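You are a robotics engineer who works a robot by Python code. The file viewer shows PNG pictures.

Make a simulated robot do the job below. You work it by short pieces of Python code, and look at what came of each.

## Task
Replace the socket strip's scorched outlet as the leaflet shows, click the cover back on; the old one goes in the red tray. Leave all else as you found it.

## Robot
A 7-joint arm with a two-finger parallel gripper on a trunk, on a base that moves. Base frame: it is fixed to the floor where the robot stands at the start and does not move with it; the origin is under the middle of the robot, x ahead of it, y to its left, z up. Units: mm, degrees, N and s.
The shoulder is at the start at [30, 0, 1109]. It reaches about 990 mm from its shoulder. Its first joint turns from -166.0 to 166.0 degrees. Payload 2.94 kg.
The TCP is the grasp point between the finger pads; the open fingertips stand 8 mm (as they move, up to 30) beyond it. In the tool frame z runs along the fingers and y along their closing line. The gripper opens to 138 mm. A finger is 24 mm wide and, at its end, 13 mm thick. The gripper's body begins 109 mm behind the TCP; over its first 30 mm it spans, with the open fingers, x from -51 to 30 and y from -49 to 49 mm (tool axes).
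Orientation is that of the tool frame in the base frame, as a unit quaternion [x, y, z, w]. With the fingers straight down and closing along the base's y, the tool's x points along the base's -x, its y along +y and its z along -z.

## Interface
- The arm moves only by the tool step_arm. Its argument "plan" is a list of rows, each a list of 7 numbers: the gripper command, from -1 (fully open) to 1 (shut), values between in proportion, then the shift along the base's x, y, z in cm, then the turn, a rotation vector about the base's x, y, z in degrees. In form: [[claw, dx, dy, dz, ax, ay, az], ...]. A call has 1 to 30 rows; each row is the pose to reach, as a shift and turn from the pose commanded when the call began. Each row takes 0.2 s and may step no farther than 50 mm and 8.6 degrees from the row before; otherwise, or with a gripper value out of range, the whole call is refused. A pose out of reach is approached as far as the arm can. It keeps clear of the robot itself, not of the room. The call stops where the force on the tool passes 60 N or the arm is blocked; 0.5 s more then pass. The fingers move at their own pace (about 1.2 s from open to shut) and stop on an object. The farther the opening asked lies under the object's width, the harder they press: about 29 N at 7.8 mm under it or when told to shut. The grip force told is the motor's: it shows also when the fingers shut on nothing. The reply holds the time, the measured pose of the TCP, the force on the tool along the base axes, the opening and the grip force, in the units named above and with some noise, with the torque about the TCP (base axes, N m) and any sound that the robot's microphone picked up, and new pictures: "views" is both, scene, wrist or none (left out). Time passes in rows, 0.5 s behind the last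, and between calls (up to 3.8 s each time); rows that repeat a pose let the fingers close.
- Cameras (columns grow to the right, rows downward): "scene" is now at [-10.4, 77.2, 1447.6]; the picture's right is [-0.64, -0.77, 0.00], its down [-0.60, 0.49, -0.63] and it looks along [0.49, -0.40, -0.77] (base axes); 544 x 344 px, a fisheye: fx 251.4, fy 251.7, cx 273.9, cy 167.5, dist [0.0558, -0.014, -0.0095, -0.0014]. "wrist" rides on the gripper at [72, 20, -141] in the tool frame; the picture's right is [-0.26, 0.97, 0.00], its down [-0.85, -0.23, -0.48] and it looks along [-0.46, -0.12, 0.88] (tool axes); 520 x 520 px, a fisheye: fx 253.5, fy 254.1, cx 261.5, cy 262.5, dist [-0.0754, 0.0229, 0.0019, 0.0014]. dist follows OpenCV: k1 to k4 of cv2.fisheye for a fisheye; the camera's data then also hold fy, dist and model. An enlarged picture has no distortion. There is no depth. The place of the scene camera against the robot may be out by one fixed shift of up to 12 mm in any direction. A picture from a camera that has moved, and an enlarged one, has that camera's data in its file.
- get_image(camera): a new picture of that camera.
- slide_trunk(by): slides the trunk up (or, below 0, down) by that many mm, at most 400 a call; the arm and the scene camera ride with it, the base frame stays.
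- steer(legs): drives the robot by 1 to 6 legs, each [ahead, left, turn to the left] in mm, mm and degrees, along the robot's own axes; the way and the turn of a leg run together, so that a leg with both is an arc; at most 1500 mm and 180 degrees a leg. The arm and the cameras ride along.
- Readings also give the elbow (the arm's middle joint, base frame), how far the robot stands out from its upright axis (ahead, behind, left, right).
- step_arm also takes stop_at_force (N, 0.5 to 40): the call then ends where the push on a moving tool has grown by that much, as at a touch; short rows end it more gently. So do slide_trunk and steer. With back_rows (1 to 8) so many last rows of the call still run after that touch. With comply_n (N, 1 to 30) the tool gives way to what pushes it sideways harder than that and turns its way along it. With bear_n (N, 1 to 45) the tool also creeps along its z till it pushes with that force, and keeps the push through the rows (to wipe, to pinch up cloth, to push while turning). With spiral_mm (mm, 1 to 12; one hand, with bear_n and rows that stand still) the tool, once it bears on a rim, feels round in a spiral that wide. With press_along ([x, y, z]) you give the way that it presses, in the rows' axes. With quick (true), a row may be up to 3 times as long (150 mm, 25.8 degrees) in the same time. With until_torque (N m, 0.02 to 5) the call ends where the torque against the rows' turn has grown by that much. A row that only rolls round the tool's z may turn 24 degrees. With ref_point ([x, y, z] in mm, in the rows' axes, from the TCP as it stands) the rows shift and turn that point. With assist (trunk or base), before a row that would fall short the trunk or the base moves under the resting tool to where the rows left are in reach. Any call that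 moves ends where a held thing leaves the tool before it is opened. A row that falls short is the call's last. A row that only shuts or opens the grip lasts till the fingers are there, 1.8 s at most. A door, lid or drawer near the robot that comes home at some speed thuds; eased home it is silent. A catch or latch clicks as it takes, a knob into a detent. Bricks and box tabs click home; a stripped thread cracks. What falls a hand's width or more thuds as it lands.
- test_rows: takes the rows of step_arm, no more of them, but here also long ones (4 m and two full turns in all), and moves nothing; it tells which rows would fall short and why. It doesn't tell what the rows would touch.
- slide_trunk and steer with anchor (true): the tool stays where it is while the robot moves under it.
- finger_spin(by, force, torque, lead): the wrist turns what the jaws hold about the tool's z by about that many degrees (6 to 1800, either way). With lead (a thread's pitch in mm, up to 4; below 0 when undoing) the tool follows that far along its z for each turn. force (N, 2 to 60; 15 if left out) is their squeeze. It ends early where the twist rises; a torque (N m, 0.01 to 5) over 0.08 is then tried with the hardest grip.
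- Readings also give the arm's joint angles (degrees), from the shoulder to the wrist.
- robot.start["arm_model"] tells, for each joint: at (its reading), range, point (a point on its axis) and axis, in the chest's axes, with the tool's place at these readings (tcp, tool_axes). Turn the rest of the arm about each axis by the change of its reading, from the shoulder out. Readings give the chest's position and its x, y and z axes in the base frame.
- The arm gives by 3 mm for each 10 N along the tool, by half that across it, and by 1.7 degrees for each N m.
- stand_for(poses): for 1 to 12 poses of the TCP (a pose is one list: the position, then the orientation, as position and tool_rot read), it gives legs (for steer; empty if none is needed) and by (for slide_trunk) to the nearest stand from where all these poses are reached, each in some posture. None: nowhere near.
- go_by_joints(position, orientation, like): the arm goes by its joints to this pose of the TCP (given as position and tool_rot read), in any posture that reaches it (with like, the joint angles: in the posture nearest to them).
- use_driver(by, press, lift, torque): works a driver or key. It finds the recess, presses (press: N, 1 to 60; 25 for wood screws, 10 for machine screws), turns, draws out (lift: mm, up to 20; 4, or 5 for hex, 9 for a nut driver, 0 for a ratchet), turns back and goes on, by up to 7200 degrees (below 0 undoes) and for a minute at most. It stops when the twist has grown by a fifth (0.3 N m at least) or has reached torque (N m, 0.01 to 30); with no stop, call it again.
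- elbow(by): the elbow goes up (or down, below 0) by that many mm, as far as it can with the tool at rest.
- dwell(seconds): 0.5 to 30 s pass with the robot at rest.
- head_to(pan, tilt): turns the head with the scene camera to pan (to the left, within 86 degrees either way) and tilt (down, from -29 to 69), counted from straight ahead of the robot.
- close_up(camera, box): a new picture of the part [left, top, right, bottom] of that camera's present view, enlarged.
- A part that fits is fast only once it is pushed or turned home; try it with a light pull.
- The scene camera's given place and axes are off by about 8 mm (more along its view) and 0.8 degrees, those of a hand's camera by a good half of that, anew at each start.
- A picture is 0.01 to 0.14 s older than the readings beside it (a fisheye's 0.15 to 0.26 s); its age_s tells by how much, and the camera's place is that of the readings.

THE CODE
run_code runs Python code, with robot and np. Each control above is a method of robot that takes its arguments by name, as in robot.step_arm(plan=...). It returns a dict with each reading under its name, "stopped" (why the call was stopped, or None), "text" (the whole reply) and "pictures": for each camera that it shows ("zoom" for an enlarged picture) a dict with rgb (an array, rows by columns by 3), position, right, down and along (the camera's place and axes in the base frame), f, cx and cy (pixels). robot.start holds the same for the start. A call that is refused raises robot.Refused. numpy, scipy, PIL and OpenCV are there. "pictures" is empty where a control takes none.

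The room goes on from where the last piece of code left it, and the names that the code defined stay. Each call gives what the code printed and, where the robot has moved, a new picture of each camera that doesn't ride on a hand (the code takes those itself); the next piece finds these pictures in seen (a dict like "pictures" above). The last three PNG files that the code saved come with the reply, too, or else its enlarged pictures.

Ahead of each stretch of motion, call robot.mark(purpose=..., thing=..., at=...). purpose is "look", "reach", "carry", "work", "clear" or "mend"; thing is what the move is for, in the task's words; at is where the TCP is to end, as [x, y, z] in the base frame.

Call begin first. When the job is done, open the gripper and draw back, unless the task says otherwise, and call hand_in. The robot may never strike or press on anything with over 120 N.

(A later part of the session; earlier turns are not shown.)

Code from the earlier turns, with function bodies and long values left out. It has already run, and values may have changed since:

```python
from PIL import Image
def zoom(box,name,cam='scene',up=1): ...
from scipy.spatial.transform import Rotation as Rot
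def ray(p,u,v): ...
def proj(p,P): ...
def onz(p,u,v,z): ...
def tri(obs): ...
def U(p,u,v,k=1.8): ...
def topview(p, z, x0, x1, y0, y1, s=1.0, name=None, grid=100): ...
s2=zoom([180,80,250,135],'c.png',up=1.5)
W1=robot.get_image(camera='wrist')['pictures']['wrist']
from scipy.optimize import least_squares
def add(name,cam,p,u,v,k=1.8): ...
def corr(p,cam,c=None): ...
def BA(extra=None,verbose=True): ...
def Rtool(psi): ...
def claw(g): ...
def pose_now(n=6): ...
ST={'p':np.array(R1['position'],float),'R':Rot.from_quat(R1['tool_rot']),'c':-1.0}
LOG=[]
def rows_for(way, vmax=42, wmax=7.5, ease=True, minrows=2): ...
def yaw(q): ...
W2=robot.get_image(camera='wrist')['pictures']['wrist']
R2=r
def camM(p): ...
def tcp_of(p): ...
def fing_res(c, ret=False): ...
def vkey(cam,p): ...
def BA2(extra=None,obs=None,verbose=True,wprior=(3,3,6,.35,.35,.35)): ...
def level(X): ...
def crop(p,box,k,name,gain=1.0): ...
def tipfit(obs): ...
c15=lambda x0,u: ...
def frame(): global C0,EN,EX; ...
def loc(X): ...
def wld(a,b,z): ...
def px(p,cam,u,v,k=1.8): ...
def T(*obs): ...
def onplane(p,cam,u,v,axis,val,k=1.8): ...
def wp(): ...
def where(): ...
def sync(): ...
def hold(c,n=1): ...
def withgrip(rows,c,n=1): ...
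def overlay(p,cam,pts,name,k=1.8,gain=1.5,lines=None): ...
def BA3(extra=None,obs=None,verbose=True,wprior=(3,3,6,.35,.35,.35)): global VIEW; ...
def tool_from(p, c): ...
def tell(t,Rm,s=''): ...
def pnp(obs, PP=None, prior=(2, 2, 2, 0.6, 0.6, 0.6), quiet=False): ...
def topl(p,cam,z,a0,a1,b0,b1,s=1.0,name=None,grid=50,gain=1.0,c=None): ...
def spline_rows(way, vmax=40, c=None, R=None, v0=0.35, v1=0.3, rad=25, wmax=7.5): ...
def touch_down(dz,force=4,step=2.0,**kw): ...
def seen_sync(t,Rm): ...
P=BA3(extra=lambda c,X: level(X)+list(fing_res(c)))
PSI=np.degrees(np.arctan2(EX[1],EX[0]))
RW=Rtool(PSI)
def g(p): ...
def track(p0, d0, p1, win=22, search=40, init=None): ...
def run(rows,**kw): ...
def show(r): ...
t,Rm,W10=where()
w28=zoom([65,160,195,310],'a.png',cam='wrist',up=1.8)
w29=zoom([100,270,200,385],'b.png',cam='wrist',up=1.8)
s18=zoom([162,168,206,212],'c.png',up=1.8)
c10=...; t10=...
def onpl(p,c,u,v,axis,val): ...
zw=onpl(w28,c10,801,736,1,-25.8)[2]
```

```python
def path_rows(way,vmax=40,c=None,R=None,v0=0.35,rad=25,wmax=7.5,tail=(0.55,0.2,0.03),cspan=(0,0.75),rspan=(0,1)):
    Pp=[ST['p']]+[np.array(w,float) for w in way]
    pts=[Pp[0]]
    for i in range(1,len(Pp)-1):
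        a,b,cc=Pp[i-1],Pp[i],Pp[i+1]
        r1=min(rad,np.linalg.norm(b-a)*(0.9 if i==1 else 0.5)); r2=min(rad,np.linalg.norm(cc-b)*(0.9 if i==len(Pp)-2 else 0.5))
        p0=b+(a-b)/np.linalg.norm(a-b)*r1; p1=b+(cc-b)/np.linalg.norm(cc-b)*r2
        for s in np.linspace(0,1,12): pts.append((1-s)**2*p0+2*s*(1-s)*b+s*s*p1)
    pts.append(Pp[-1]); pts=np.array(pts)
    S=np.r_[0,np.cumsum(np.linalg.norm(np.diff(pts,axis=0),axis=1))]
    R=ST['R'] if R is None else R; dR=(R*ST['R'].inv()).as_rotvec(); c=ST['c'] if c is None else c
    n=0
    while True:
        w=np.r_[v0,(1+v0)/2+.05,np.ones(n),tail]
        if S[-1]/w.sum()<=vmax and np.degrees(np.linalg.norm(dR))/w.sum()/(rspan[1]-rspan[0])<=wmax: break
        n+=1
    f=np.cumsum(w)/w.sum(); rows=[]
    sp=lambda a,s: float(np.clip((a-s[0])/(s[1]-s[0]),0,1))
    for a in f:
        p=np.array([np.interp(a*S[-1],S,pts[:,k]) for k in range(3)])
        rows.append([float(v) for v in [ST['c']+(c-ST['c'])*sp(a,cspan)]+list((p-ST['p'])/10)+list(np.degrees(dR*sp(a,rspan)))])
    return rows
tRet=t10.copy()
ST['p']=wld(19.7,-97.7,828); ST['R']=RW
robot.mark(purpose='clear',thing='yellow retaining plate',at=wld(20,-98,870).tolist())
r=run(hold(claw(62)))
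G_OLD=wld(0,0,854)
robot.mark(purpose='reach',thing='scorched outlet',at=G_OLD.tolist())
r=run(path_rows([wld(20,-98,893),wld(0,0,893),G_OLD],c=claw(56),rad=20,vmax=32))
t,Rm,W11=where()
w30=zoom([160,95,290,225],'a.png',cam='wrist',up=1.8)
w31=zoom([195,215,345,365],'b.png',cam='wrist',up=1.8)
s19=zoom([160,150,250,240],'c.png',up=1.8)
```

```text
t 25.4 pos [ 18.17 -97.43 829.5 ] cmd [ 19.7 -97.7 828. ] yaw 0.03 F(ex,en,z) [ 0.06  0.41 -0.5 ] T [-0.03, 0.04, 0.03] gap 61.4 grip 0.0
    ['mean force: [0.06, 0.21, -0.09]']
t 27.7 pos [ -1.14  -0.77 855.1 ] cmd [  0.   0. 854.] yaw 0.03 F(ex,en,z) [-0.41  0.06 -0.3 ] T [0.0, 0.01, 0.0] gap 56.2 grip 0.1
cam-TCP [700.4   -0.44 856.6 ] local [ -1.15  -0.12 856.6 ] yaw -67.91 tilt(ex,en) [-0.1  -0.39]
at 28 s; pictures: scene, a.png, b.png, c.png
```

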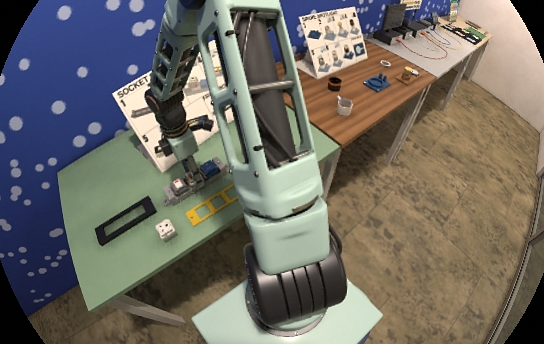

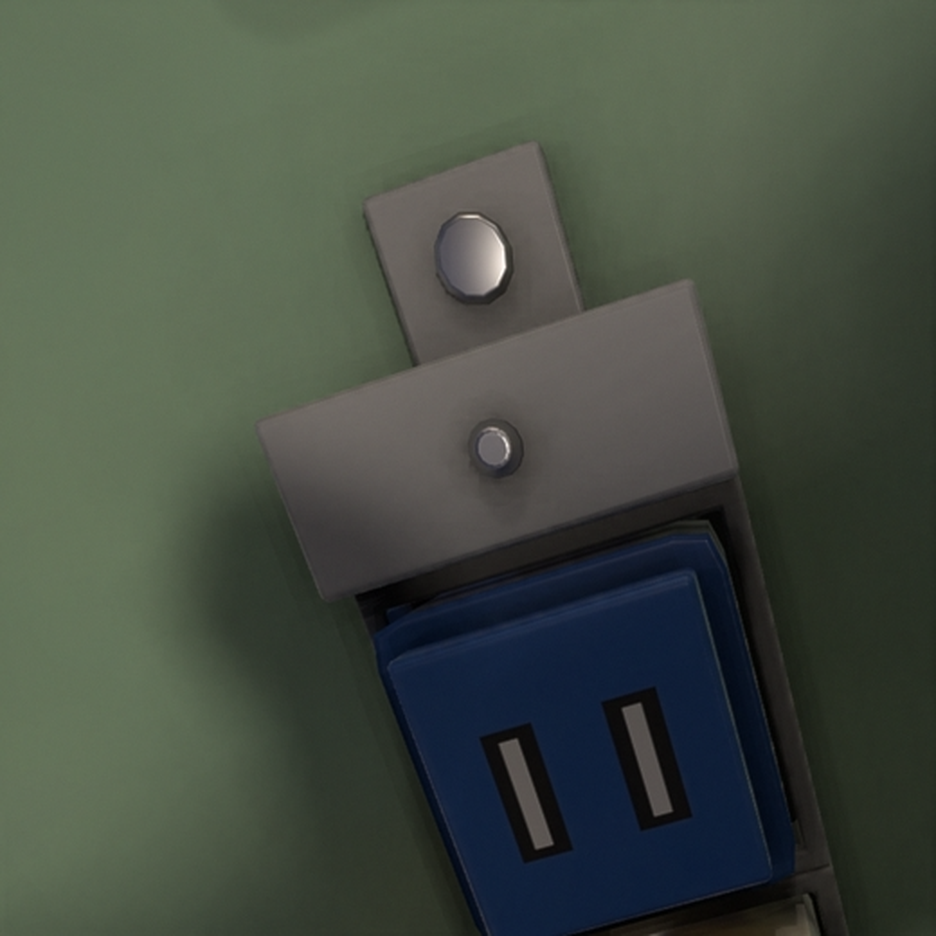

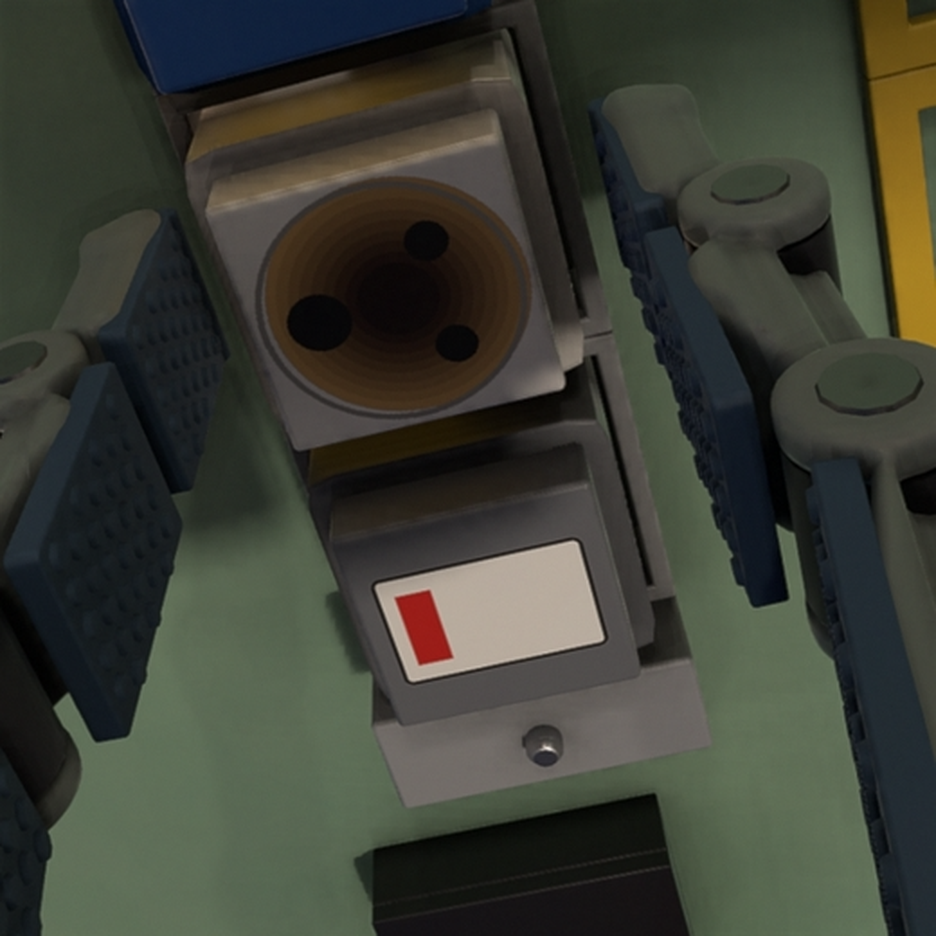

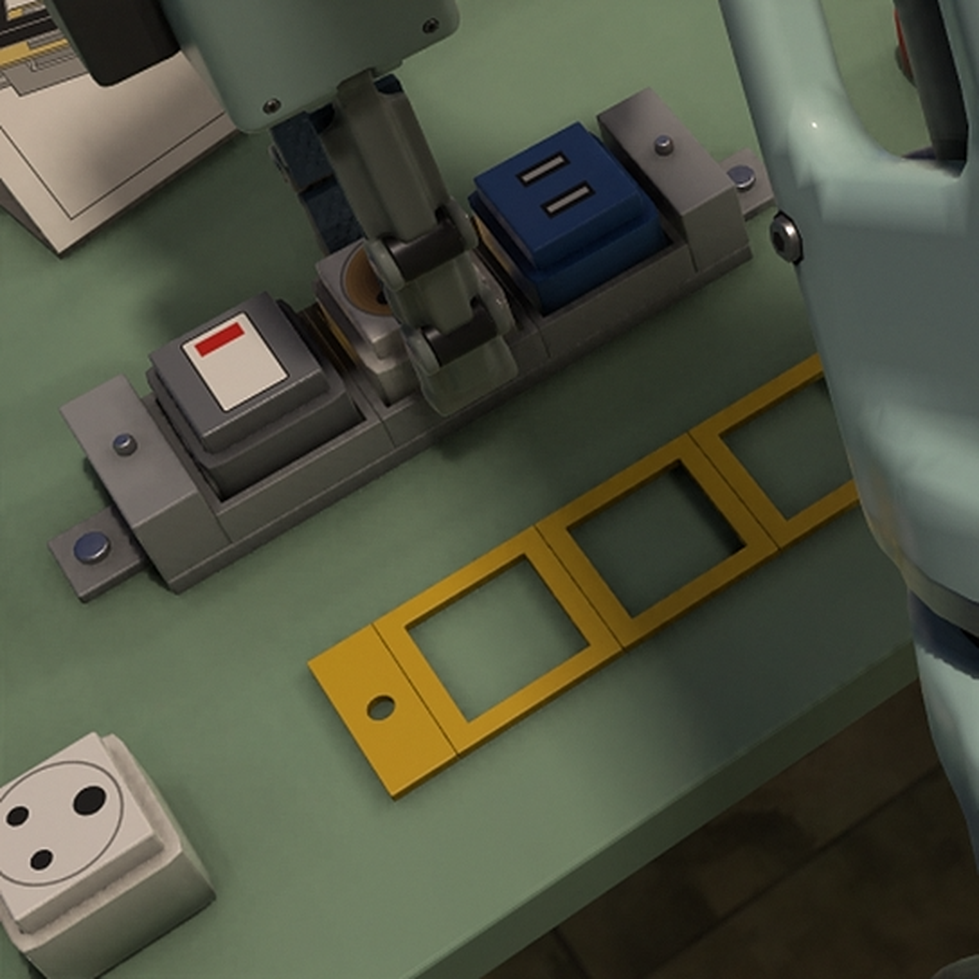

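```python
D30=dict(tRR=(364,202),tFR=(540,140),scR=(474,257),pinR=(493,447),u1=(526,793),u2=(647,758),bRR=(388,663),bFR=(696,570),bFL=(771,880))
D31=dict(ob=(319,323),o1=(456,342),o2=(427,241),oRL=(295,451),oFL=(566,388),rRR=(395,597),rFR=(430,590),rFL=(454,658),rRL=(419,665),gRL=(400,725),gFL=(640,677))
c11,t11,R11=pnp([(w30,D30),(w31,D31)],prior=(3,3,3,.6,.6,.6))
seen_sync(t11,R11)
print('tray corners',[onplane(s2,'s',u,v,2,807+25,k=1.5) for u,v in [(163,450),(412,240),(640,316),(402,543)]])
Wt=W1
print('tray rim from wrist',[loc(tri([(corr(s2,'s'),(u+.5)/1.5-.5,(v+.5)/1.5-.5),(corr(W2,'w'),a,b)])[0]) for u,v,a,b in [(163,450,206,64),(402,543,309,36)]])
```

```text
res [1.4 0.7 0.5 1.6 0.7 1.4 0.5 0.9 1.1 1.2 1.1 0.8 1.2 1.2 0.6 0.1 1.6 1.5
 1.2 1.5] v [ 1.19 -2.06  0.5  -0.01 -0.16 -0.13]
seen local [  0.15  -1.2  855.21] yaw rel 0.15 tilt(ex,en) [-0.06 -0.19]
tray corners [array([183.93,  16.28, 832.  ]), array([330.9 ,  17.86, 832.  ]), array([333.13, -87.73, 832.  ]), array([184.54, -90.14, 832.  ])]
tray rim from wrist [array([180.67,  11.33, 836.51]), array([186.05, -91.98, 834.34])]
at 28 s; pictures: none, as the robot has not moved
```

```python
rows=withgrip(rows_for([(wld(0,0,853.9),RW,claw(49))],minrows=1,ease=False),1.0)
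r=run(rows)
w32=zoom([160,95,290,225],'a.png',cam='wrist',up=1.8)
w33=zoom([195,215,345,365],'b.png',cam='wrist',up=1.8)
d5=track(w30,D30,w32,win=30); d6=track(w31,D31,w33,win=30)
cO,tO,RO=pnp([(w32,d5),(w33,d6)],prior=(3,3,3,.6,.6,.6)); REF_OLD=[(w32,d5),(w33,d6)]
if 38<r['finger_gap']<45:
    robot.mark(purpose='work',thing='scorched outlet',at=wld(0,0,905).tolist())
    r=run([[1,0,0,z/10,0,0,0] for z in (1.5,3.5,6,10,15,22,32,43,50,52)])
    t,Rm,W12=where()
    w34=zoom([195,215,345,365],'b.png',cam='wrist',up=1.8)
    s20=zoom([160,135,235,210],'c.png',up=1.8)
    Image.fromarray(W12['rgb']).resize((1040,1040),Image.LANCZOS).save('a.png')
```

```text
t 28.8 pos [ -1.52   0.14 854.1 ] cmd [  0.    0.  853.9] yaw 0.03 F(ex,en,z) [-0.47 -1.43  2.  ] T [0.02, 0.0, 0.0] gap 44.3 grip 29.5
res [ 1.3  0.8  0.8  0.8 10.  11.3  1.3  1.4  1.6  1.7  2.5  1.3  1.6  0.8
  0.6  0.4  1.9  1.8  0.7  0.5] v [-1.15 -1.37 -1.49 -0.17  0.09 -0.09]
seen local [ -0.01   0.03 853.23] yaw rel 0.27 tilt(ex,en) [-0.19  0.32]
t 31.1 pos [ -2.21   0.85 906.5 ] cmd [  0.    0.  905.9] yaw 0.03 F(ex,en,z) [ 0.5   0.44 -0.4 ] T [-0.01, 0.03, -0.01] gap 44.3 grip 29.1
cam-TCP [702.37  -1.36 906.72] local [  0.44   1.37 906.72] yaw -67.89 tilt(ex,en) [-0.16  0.33]
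at 31 s; pictures: scene, b.png, c.png, a.png
```

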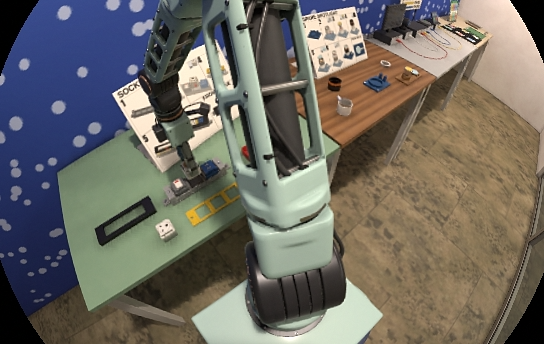

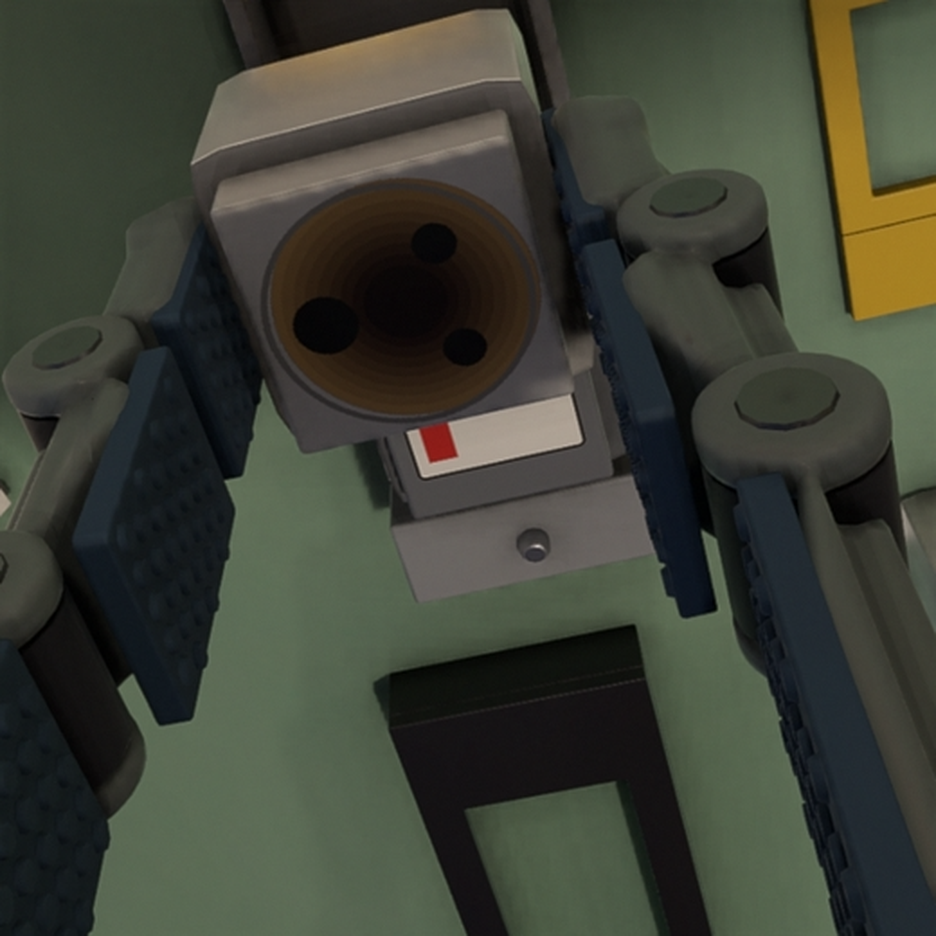

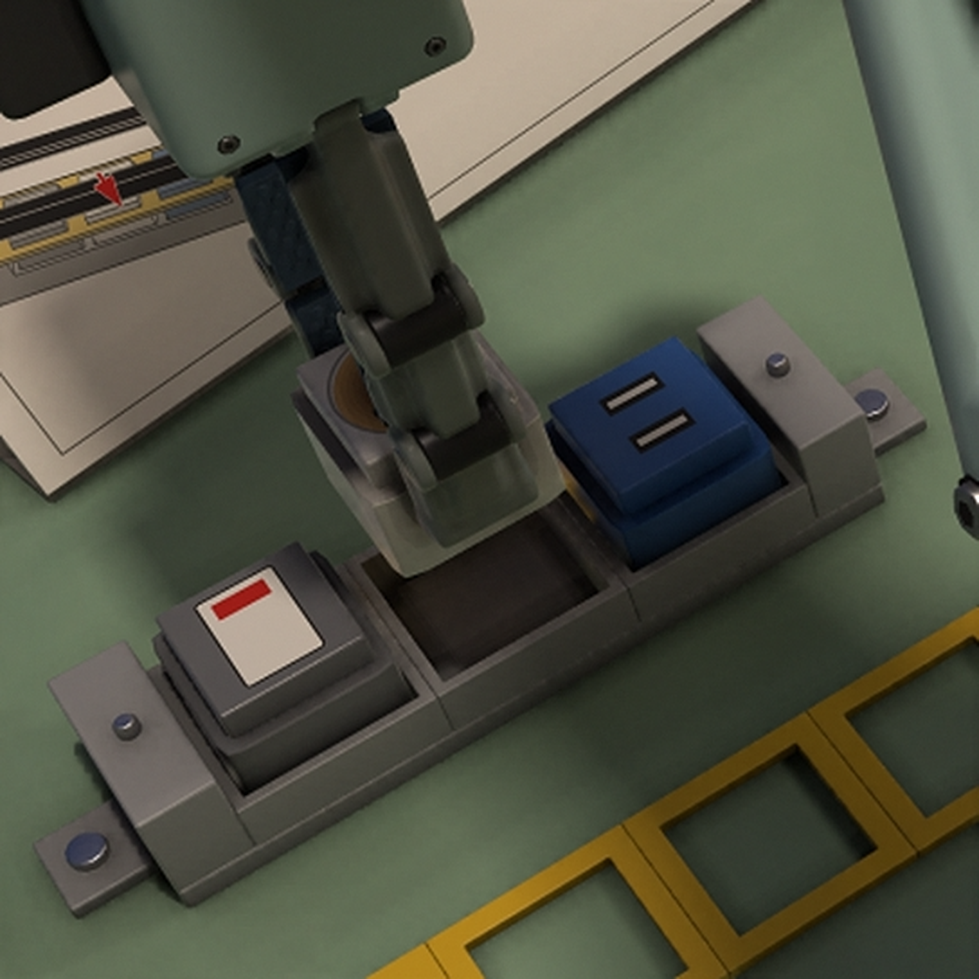

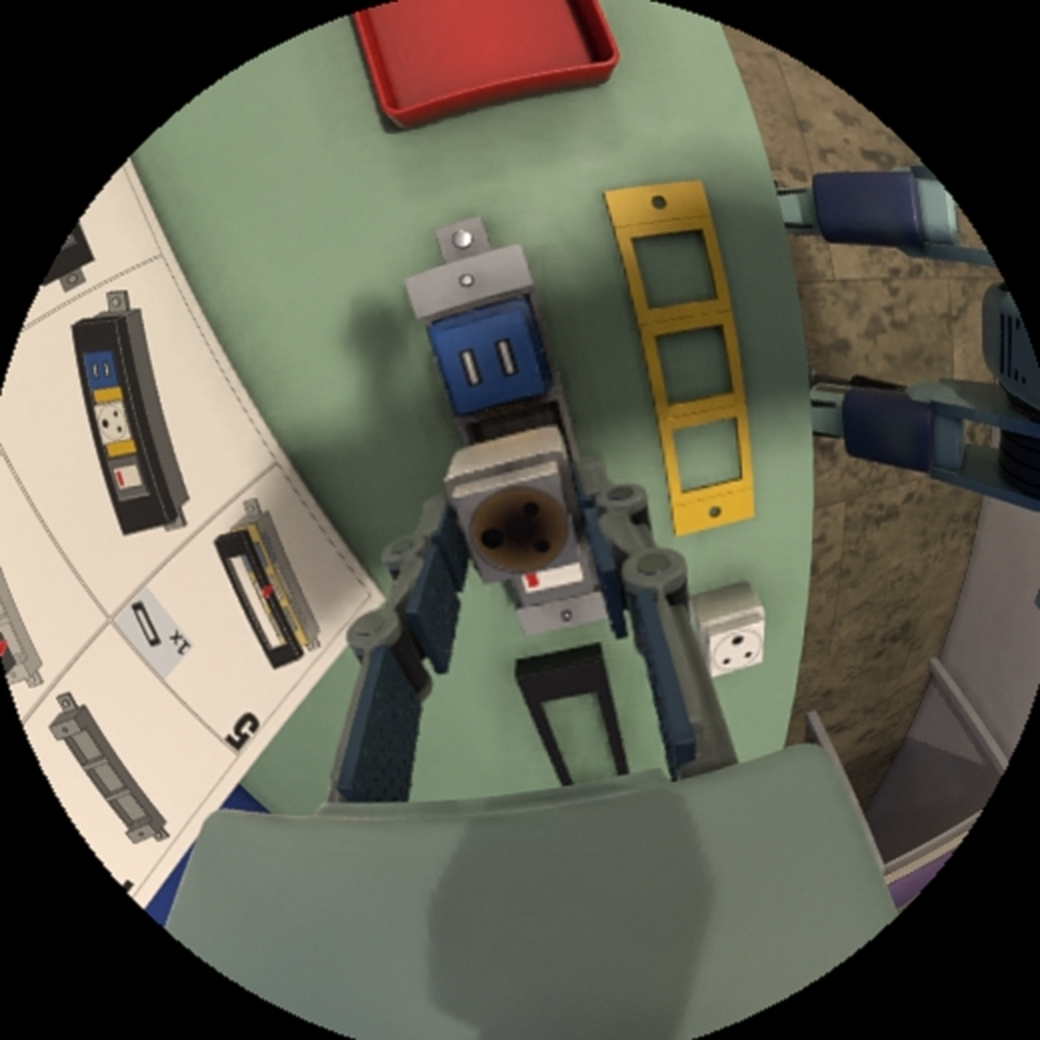

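```python
s21=zoom([176,155,216,195],'a.png',up=1.8)
im=Image.open('a.png'); Image.fromarray(np.clip(np.array(im).astype(float)*2,0,255).astype(np.uint8)).save('a.png')
w35=zoom([195,100,305,240],'b.png',cam='wrist',up=1.8)
im=Image.open('b.png'); Image.fromarray(np.clip(np.array(im).astype(float)*1.6,0,255).astype(np.uint8)).save('b.png')
w36=zoom([295,80,395,280],'x.png',cam='wrist',up=1.8)
robot.mark(purpose='carry',thing='scorched outlet',at=wld(250,-37,850).tolist())
rows=path_rows([wld(15,-2,913),wld(250,-37,913),wld(250,-37,856)],rad=35,vmax=42,tail=(0.55,0.2))
print(robot.test_rows(plan=rows)['text'])
r=run(rows)
r=touch_down(12,force=3)
t,Rm,W13=where()
Image.fromarray(W13['rgb']).resize((1040,1040),Image.LANCZOS).save('c.png')
```

```text
every row is in reach
t 33.6 pos [247.91 -37.82 856.5 ] cmd [250. -37. 856.] yaw 0.19 F(ex,en,z) [-0.32 -0.52 -0.9 ] T [-0.02, 0.01, 0.02] gap 44.3 grip 28.8
t 35.1 pos [248.75 -36.   850.6 ] cmd [250.  -37.  850.6] yaw 0.19 F(ex,en,z) [0.61 0.18 0.7 ] T [0.01, -0.01, 0.01] gap 44.3 grip 28.2
    ["stopped in row 5: the force on the tool changed by as much as was asked; the commanded pose now lies on the row's line, as far along as the tool got"]
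cam-TCP [ 760.87 -247.54  848.85] local [250.62 -36.56 848.85] yaw -67.98 tilt(ex,en) [0.13 0.08]
at 35 s; pictures: scene, b.png, x.png, c.png
```

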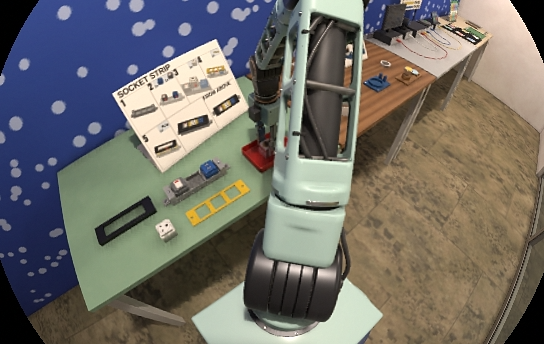

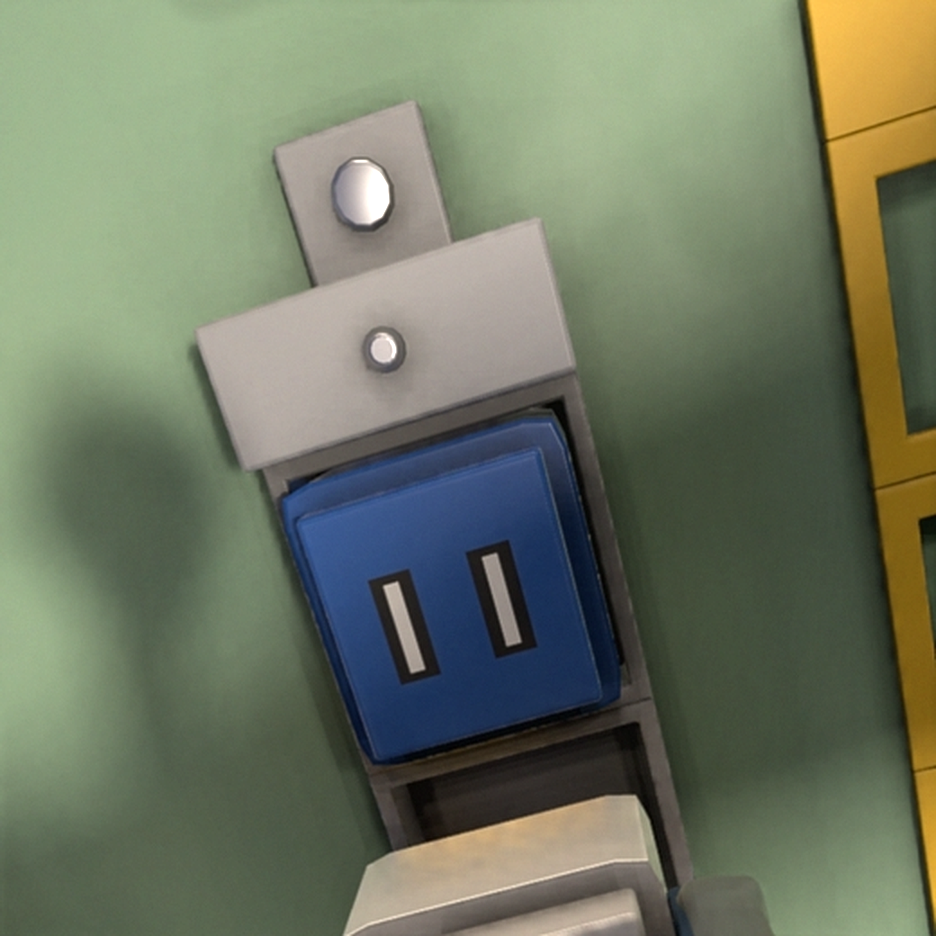

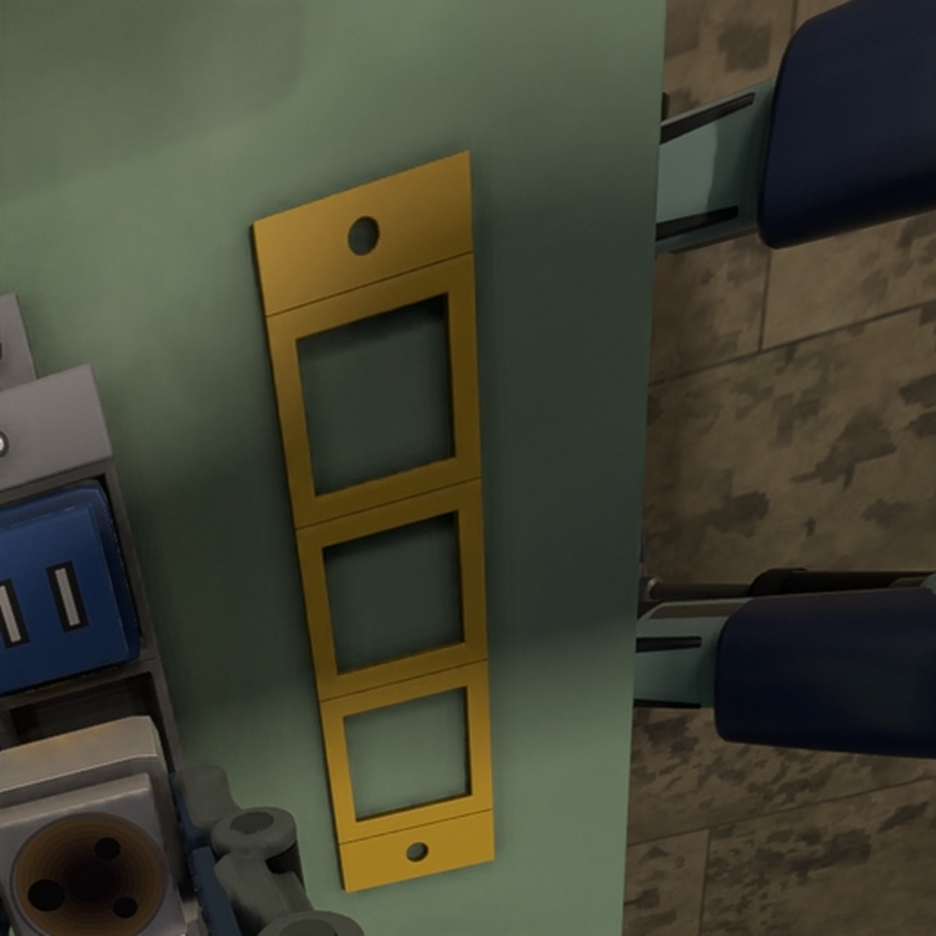

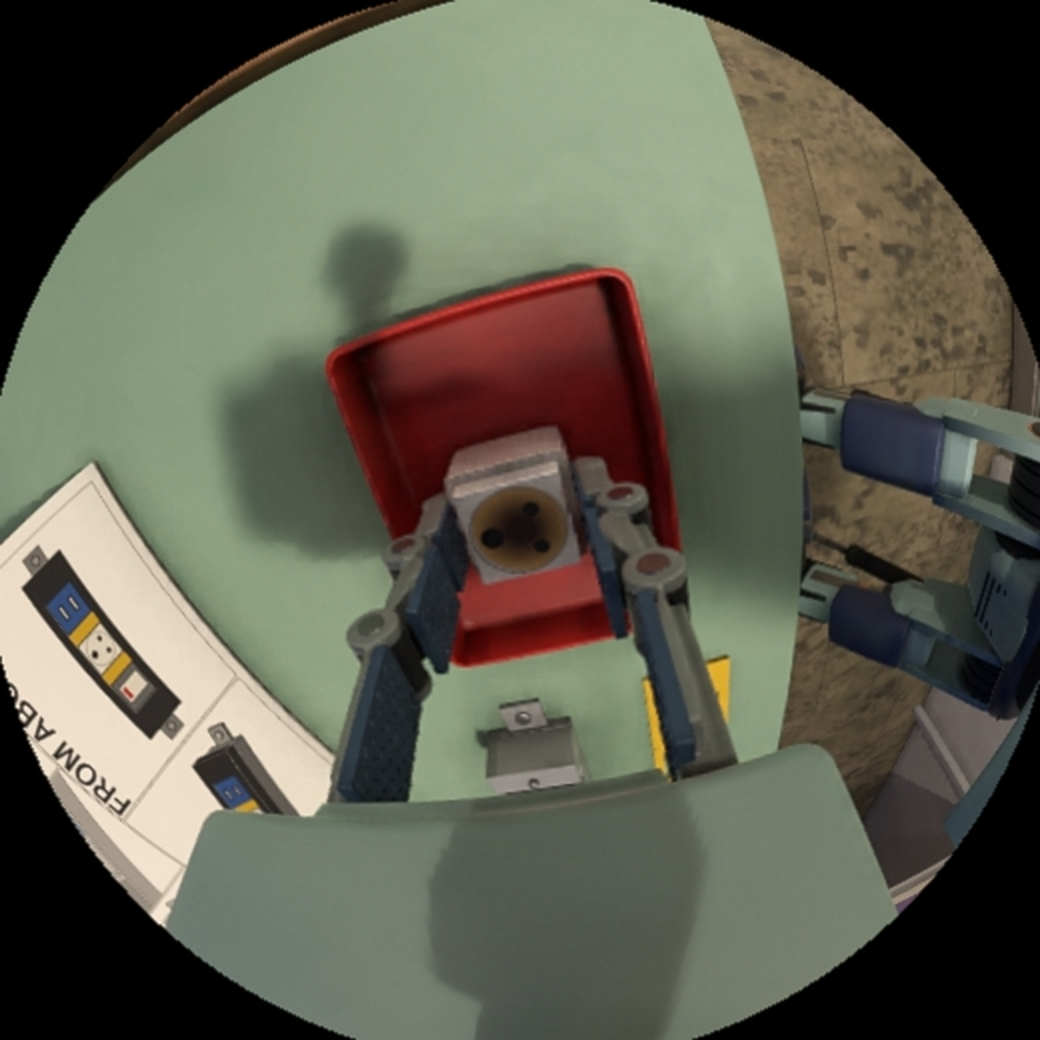

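```python
s22=zoom([176,158,216,198],'c.png',up=1.8)
im=Image.open('c.png'); Image.fromarray(np.clip(np.array(im).astype(float)*1.8,0,255).astype(np.uint8)).save('c.png')
NC=np.mean([loc(P[k]) for k in('nA','nB','nC','nD')],0); print(NC)
robot.mark(purpose='clear',thing='scorched outlet',at=wld(250,-37,895).tolist())
r=run(hold(claw(57)))
G_NEW=wld(NC[0],NC[1],847.5); RN=Rtool(PSI-90+0.55)
ST['p']=wld(250,-36.5,850)
rows=path_rows([wld(250,-37,905),wld(NC[0],NC[1],905),G_NEW],c=claw(60),R=RN,rad=28,vmax=42,rspan=(0.08,0.88))
print(len(rows),robot.test_rows(plan=rows)['text'])
robot.mark(purpose='reach',thing='new outlet',at=G_NEW.tolist())
r=run(rows)
t,Rm,W14=where()
Image.fromarray(W14['rgb']).resize((1040,1040),Image.LANCZOS).save('a.png')
w37=zoom([195,185,345,335],'b.png',cam='wrist',up=1.8)
```

```text
[-148.67  -97.43  845.77]
t 35.7 pos [248.71 -36.09 850.5 ] cmd [250.  -37.  850.6] yaw 0.19 F(ex,en,z) [-0.15  0.17  0.8 ] T [0.0, -0.03, 0.06] gap 57.0 grip 0.0
    ['mean force: [0.26, 0.11, 0.24]']
19 every row is in reach
t 39.7 pos [-152.    -97.41  848.8 ] cmd [-148.67  -97.43  847.5 ] yaw -89.39 F(ex,en,z) [ 0.57 -0.45  0.  ] T [0.01, -0.02, -0.01] gap 60.3 grip 0.1
cam-TCP [552.86 101.2  848.78] local [-150.64  -98.86  848.78] yaw -157.41 tilt(ex,en) [ 0.36 -0.03]
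at 40 s; pictures: scene, c.png, a.png, b.png
```

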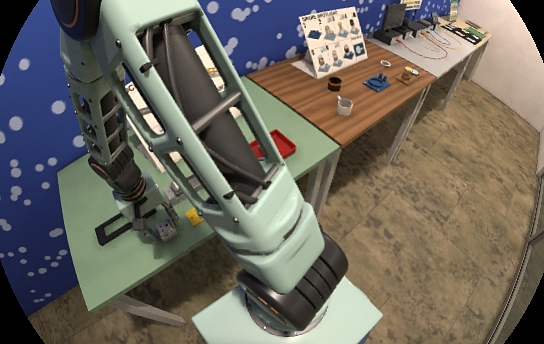

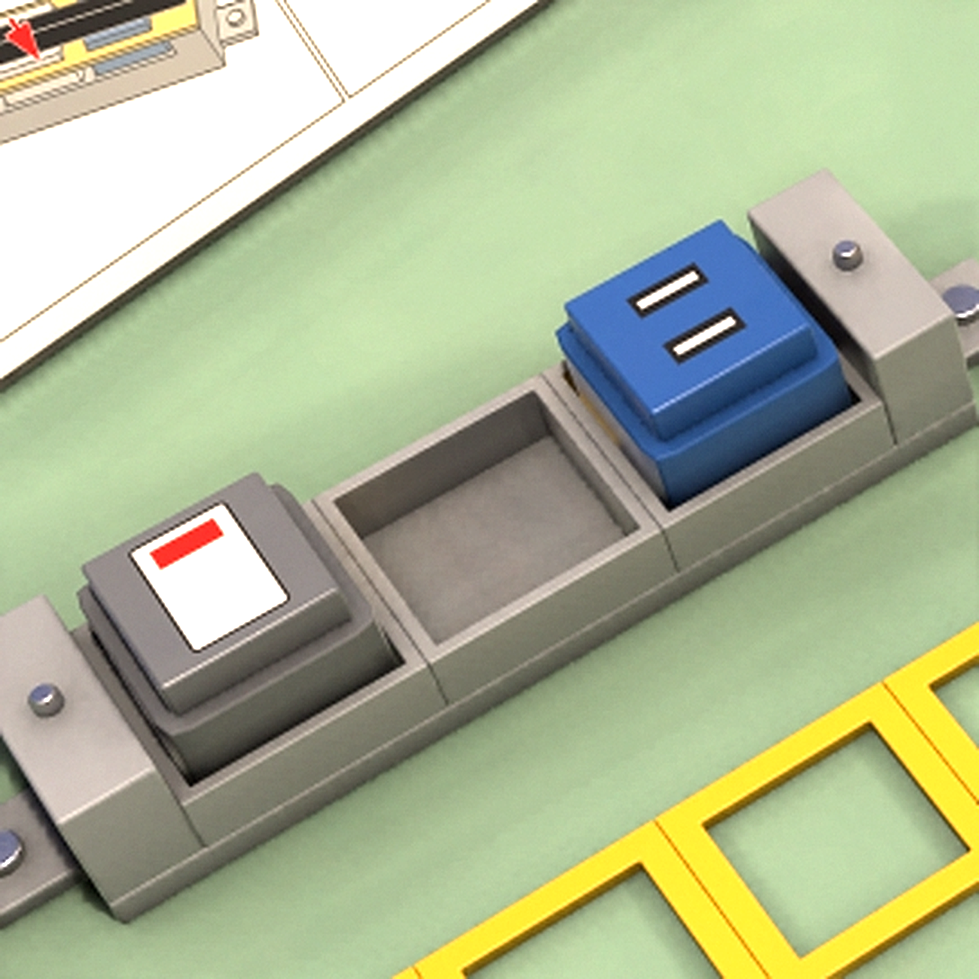

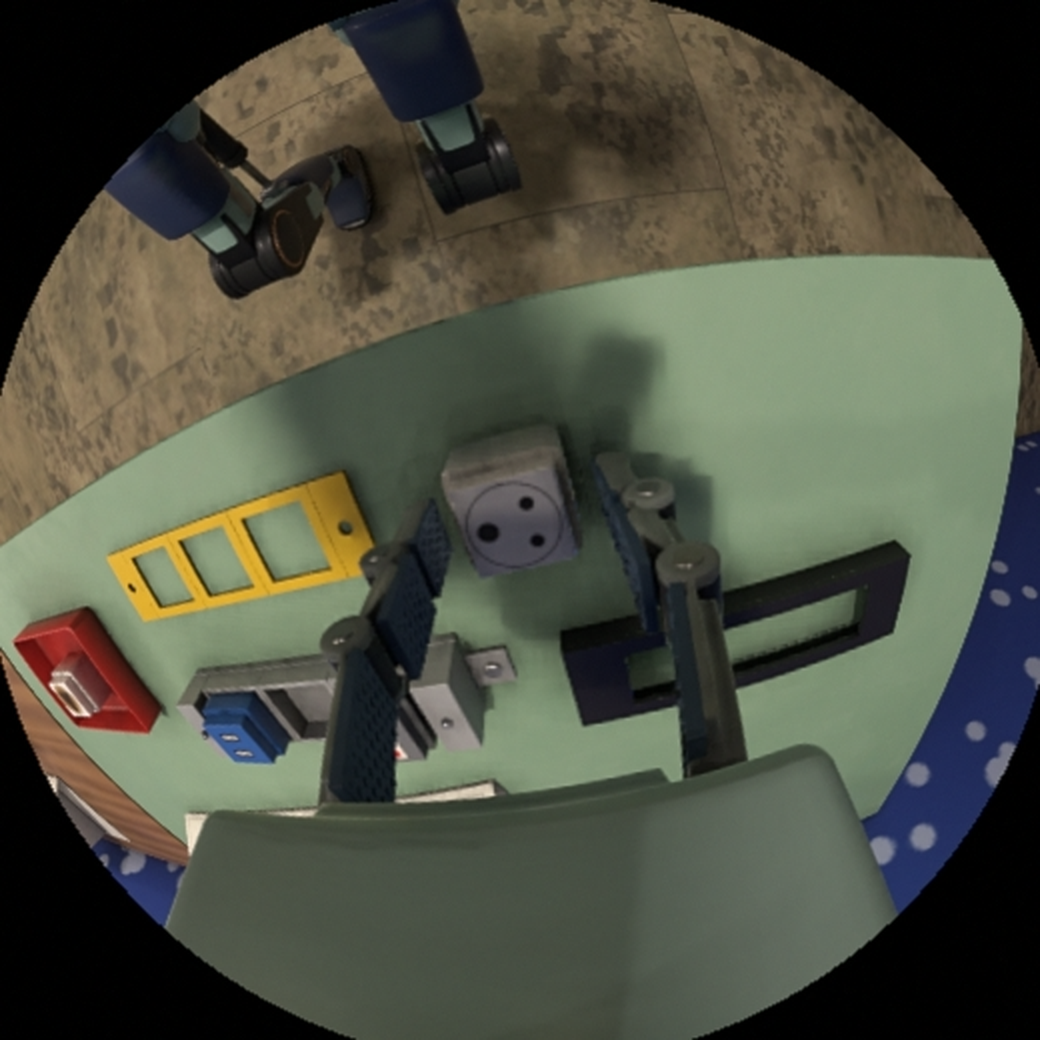

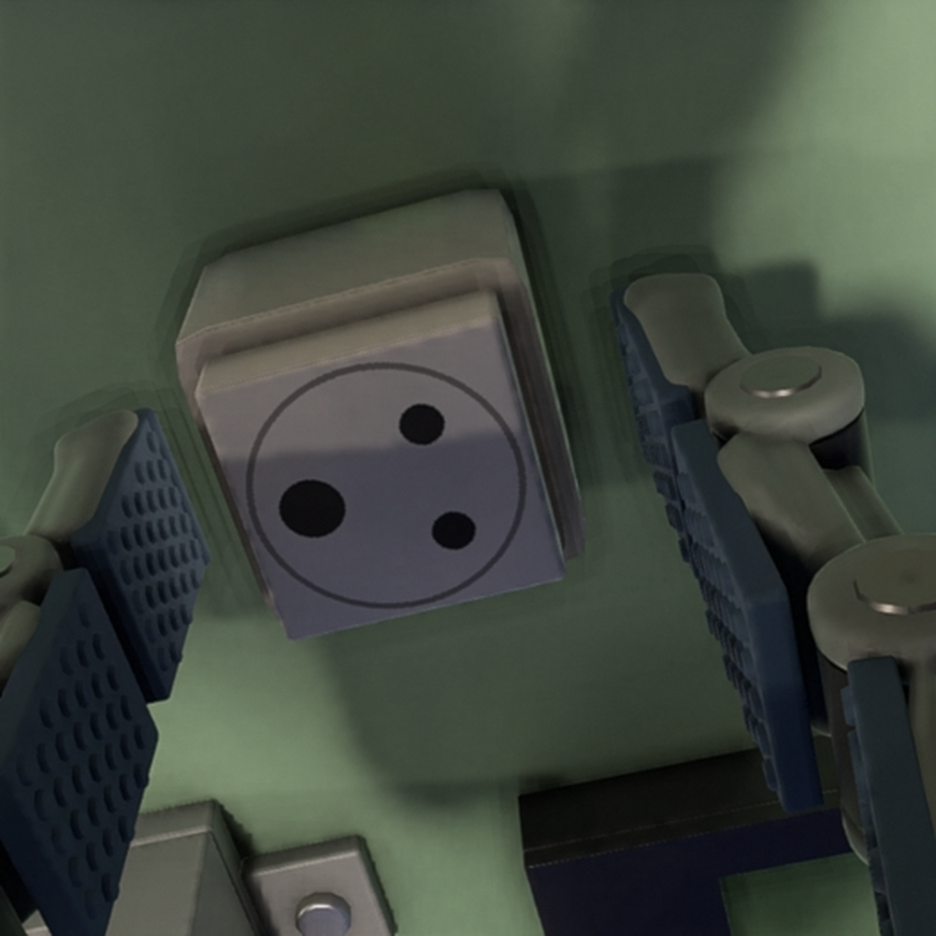

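```python
def tray_(p,u,v):
    t,Rm=tcp_of(p); o,d=ray(corr(p,'w'),(u+.5)/1.8-.5,(v+.5)/1.8-.5); return Rm.T@(o-t),Rm.T@d
def inhand(obs,model,full=False,x0=(0,0,0,0)):
    # model in strip-like axes (ex,en,up); tool: x=ex, y=-en, z=-up ; returns object offset (ex,en,up,yaw[,tilts]) from TCP
    rs=[(tray_(p,*uv),np.array(model[n],float)) for p,d in obs for n,uv in d.items() if n in model]
    F=np.diag([1,-1,-1.])
    def f(x):
        rv=[x[4],x[5],x[3]] if full else [0,0,x[3]]
        Rr=Rot.from_rotvec(np.radians(rv))
        return np.concatenate([np.cross(F@(Rr.apply(m)+x[:3])-o,d) for (o,d),m in rs])
    s=least_squares(f,np.r_[x0,[0,0] if full else []],loss='soft_l1',f_scale=0.3)
    print('inhand',s.x,'res',np.round(np.linalg.norm(s.fun.reshape(-1,3),axis=1),2)); return s.x
MO=dict(ob=(0,9.46,0),o1=(-7.56,-6.53,0),o2=(7.56,-6.53,0),oRL=(-18.3,18.3,-0.4),oFL=(-18.3,-18.3,-0.4),oRR=(18.3,18.3,-0.4),oFR=(18.3,-18.3,-0.4))
xo=inhand([(w34,dict(ob=(326,325),o1=(465,347),o2=(434,243),oRL=(302,453),oFL=(577,391),oRR=(211,210),oFR=(510,131)))],MO)
xn=inhand([(w37,dict(ob=(312,508),o1=(454,530),o2=(421,424),oRL=(289,640),oFL=(565,578),oRR=(195,394),oFR=(497,314)))],MO)
print('pocket',[onplane(s22,'s',u,v,2,829.5) for u,v in [(331,499),(533,390),(640,527),(436,645)]])
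c12,t12,R12=pnp([(w35,dict(tRR=(274,148),tFR=(415,100),scR=(362,193),pinR=(383,349),u1=(404,628),u2=(501,600),bRR=(296,519),bFR=(540,447),bRL=(376,760),bFL=(603,697))),(w34,dict(pinL=(535,554),gRL=(412,521),gFL=(614,475),rFL=(457,456),rRL=(429,462)))],prior=(3,3,3,.6,.6,.6))
print('pocket from wrist',[onpl(w35,c12,u,v,2,829.5) for u,v in [(387,785),(639,721)]])
print('old body in hand',[ (lambda o,d:o+d*(z-o[2])/d[2])(*tray_(w34,u,v)) for u,v,z in [(191,164,-xo[2]+10.5),(522,80,-xo[2]+10.5),(219,86,-xo[2]+40.5),(508,11,-xo[2]+40.5)]])
PLATE=[onpl(w36,c12,u,v,2,811) for u,v in [(253,222),(469,151),(494,859),(345,891),(363,235),(416,851)]]; print(PLATE)
```

```text
inhand [ 0.56 -0.11  1.79  0.01] res [0.17 0.3  0.36 0.26 0.18 0.1  0.38]
inhand [ 0.88  1.51 -2.09  0.02] res [0.02 0.07 0.13 0.18 0.07 0.13 0.24]
pocket [array([-22.42,  24.29, 829.5 ]), array([ 23.14,  23.88, 829.5 ]), array([ 23.33, -21.33, 829.5 ]), array([-22.27, -21.61, 829.5 ])]
res [1.  0.6 1.2 2.2 1.6 1.4 0.9 0.7 1.1 3.  3.3 3.7 1.5 1.2 1.3] v [ 1.03 -0.64  1.66  0.1  -0.1  -0.11]
seen local [  0.29   0.68 904.79] yaw rel 0.17 tilt(ex,en) [-0.02  0.44]
pocket from wrist [array([ 22.99,  23.13, 829.5 ]), array([ 22.42, -23.01, 829.5 ])]
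old body in hand [array([ 21.37, -21.18,   8.71]), array([21.18, 21.17,  8.71]), array([ 20.73, -21.48,  38.71]), array([20.5 , 21.15, 38.71])]
[array([117.84, -71.95, 811.  ]), array([ 117.54, -123.3 ,  811.  ]), array([ -76.59, -122.51,  811.  ]), array([-76.09, -71.26, 811.  ]), array([108.25, -97.52, 811.  ]), array([-66.49, -96.74, 811.  ])]
at 40 s; pictures: none, as the robot has not moved
```

```python
ST['p']=wld(NC[0]-1.6,NC[1]+0.4,849.5); ST['R']=RN
rows=withgrip(rows_for([(wld(NC[0],NC[1],847),RN,claw(51))],minrows=1,ease=False),1.0)
r=run(rows)
w38=zoom([195,185,345,335],'a.png',cam='wrist',up=1.8)
D37=dict(ob=(312,508),o1=(454,530),o2=(421,424),oRL=(289,640),oFL=(565,578),oRR=(195,394),oFR=(497,314))
d7=track(w37,D37,w38,win=40); print(d7)
xn=inhand([(w38,d7)],MO)
if 40<r['finger_gap']<47:
    H=wld(0,0,877)
    robot.mark(purpose='carry',thing='new outlet',at=wld(0,0,854).tolist())
    rows=path_rows([wld(NC[0],NC[1],915),wld(0,0,915),H],R=RW,rad=25,vmax=30,rspan=(0.1,0.8),tail=(0.5,0.25,0.08,0.01))
    print(len(rows))
    r=run(rows)
    t,Rm,W15=where()
    w39=zoom([160,95,290,225],'a.png',cam='wrist',up=1.8)
    w40=zoom([195,215,345,365],'b.png',cam='wrist',up=1.8)
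    s23=zoom([174,150,218,194],'c.png',up=1.8)
```

```text
t 40.8 pos [-150.24  -98.66  846.9 ] cmd [-148.67  -97.43  847.  ] yaw -89.39 F(ex,en,z) [-0.02  0.22 -0.6 ] T [0.03, 0.0, 0.01] gap 44.2 grip 28.0
{'ob': (np.float32(322.0504), np.float32(521.275)), 'o1': (np.float32(466.18445), np.float32(544.0741)), 'o2': (np.float32(433.80664), np.float32(436.72192)), 'oRL': (np.float32(289.21088), np.float32(655.6714)), 'oRR': (np.float32(203.76898), np.float32(405.27185)), 'oFR': (np.float32(511.04114), np.float32(325.57556))}
inhand [ 0.83  0.2   1.88 -0.74] res [0.2  0.21 0.07 0.62 0.34 0.28]
22
t 45.3 pos [ -0.5    0.81 875.3 ] cmd [  0.   0. 877.] yaw -0.23 F(ex,en,z) [-0.02  0.22 -0.1 ] T [0.01, -0.02, -0.03] gap 44.2 grip 28.6
cam-TCP [701.35  -1.96 874.68] local [  0.61   0.2  874.68] yaw -68.23 tilt(ex,en) [-0.02  0.16]
at 45 s; pictures: scene, a.png, b.png, c.png
```

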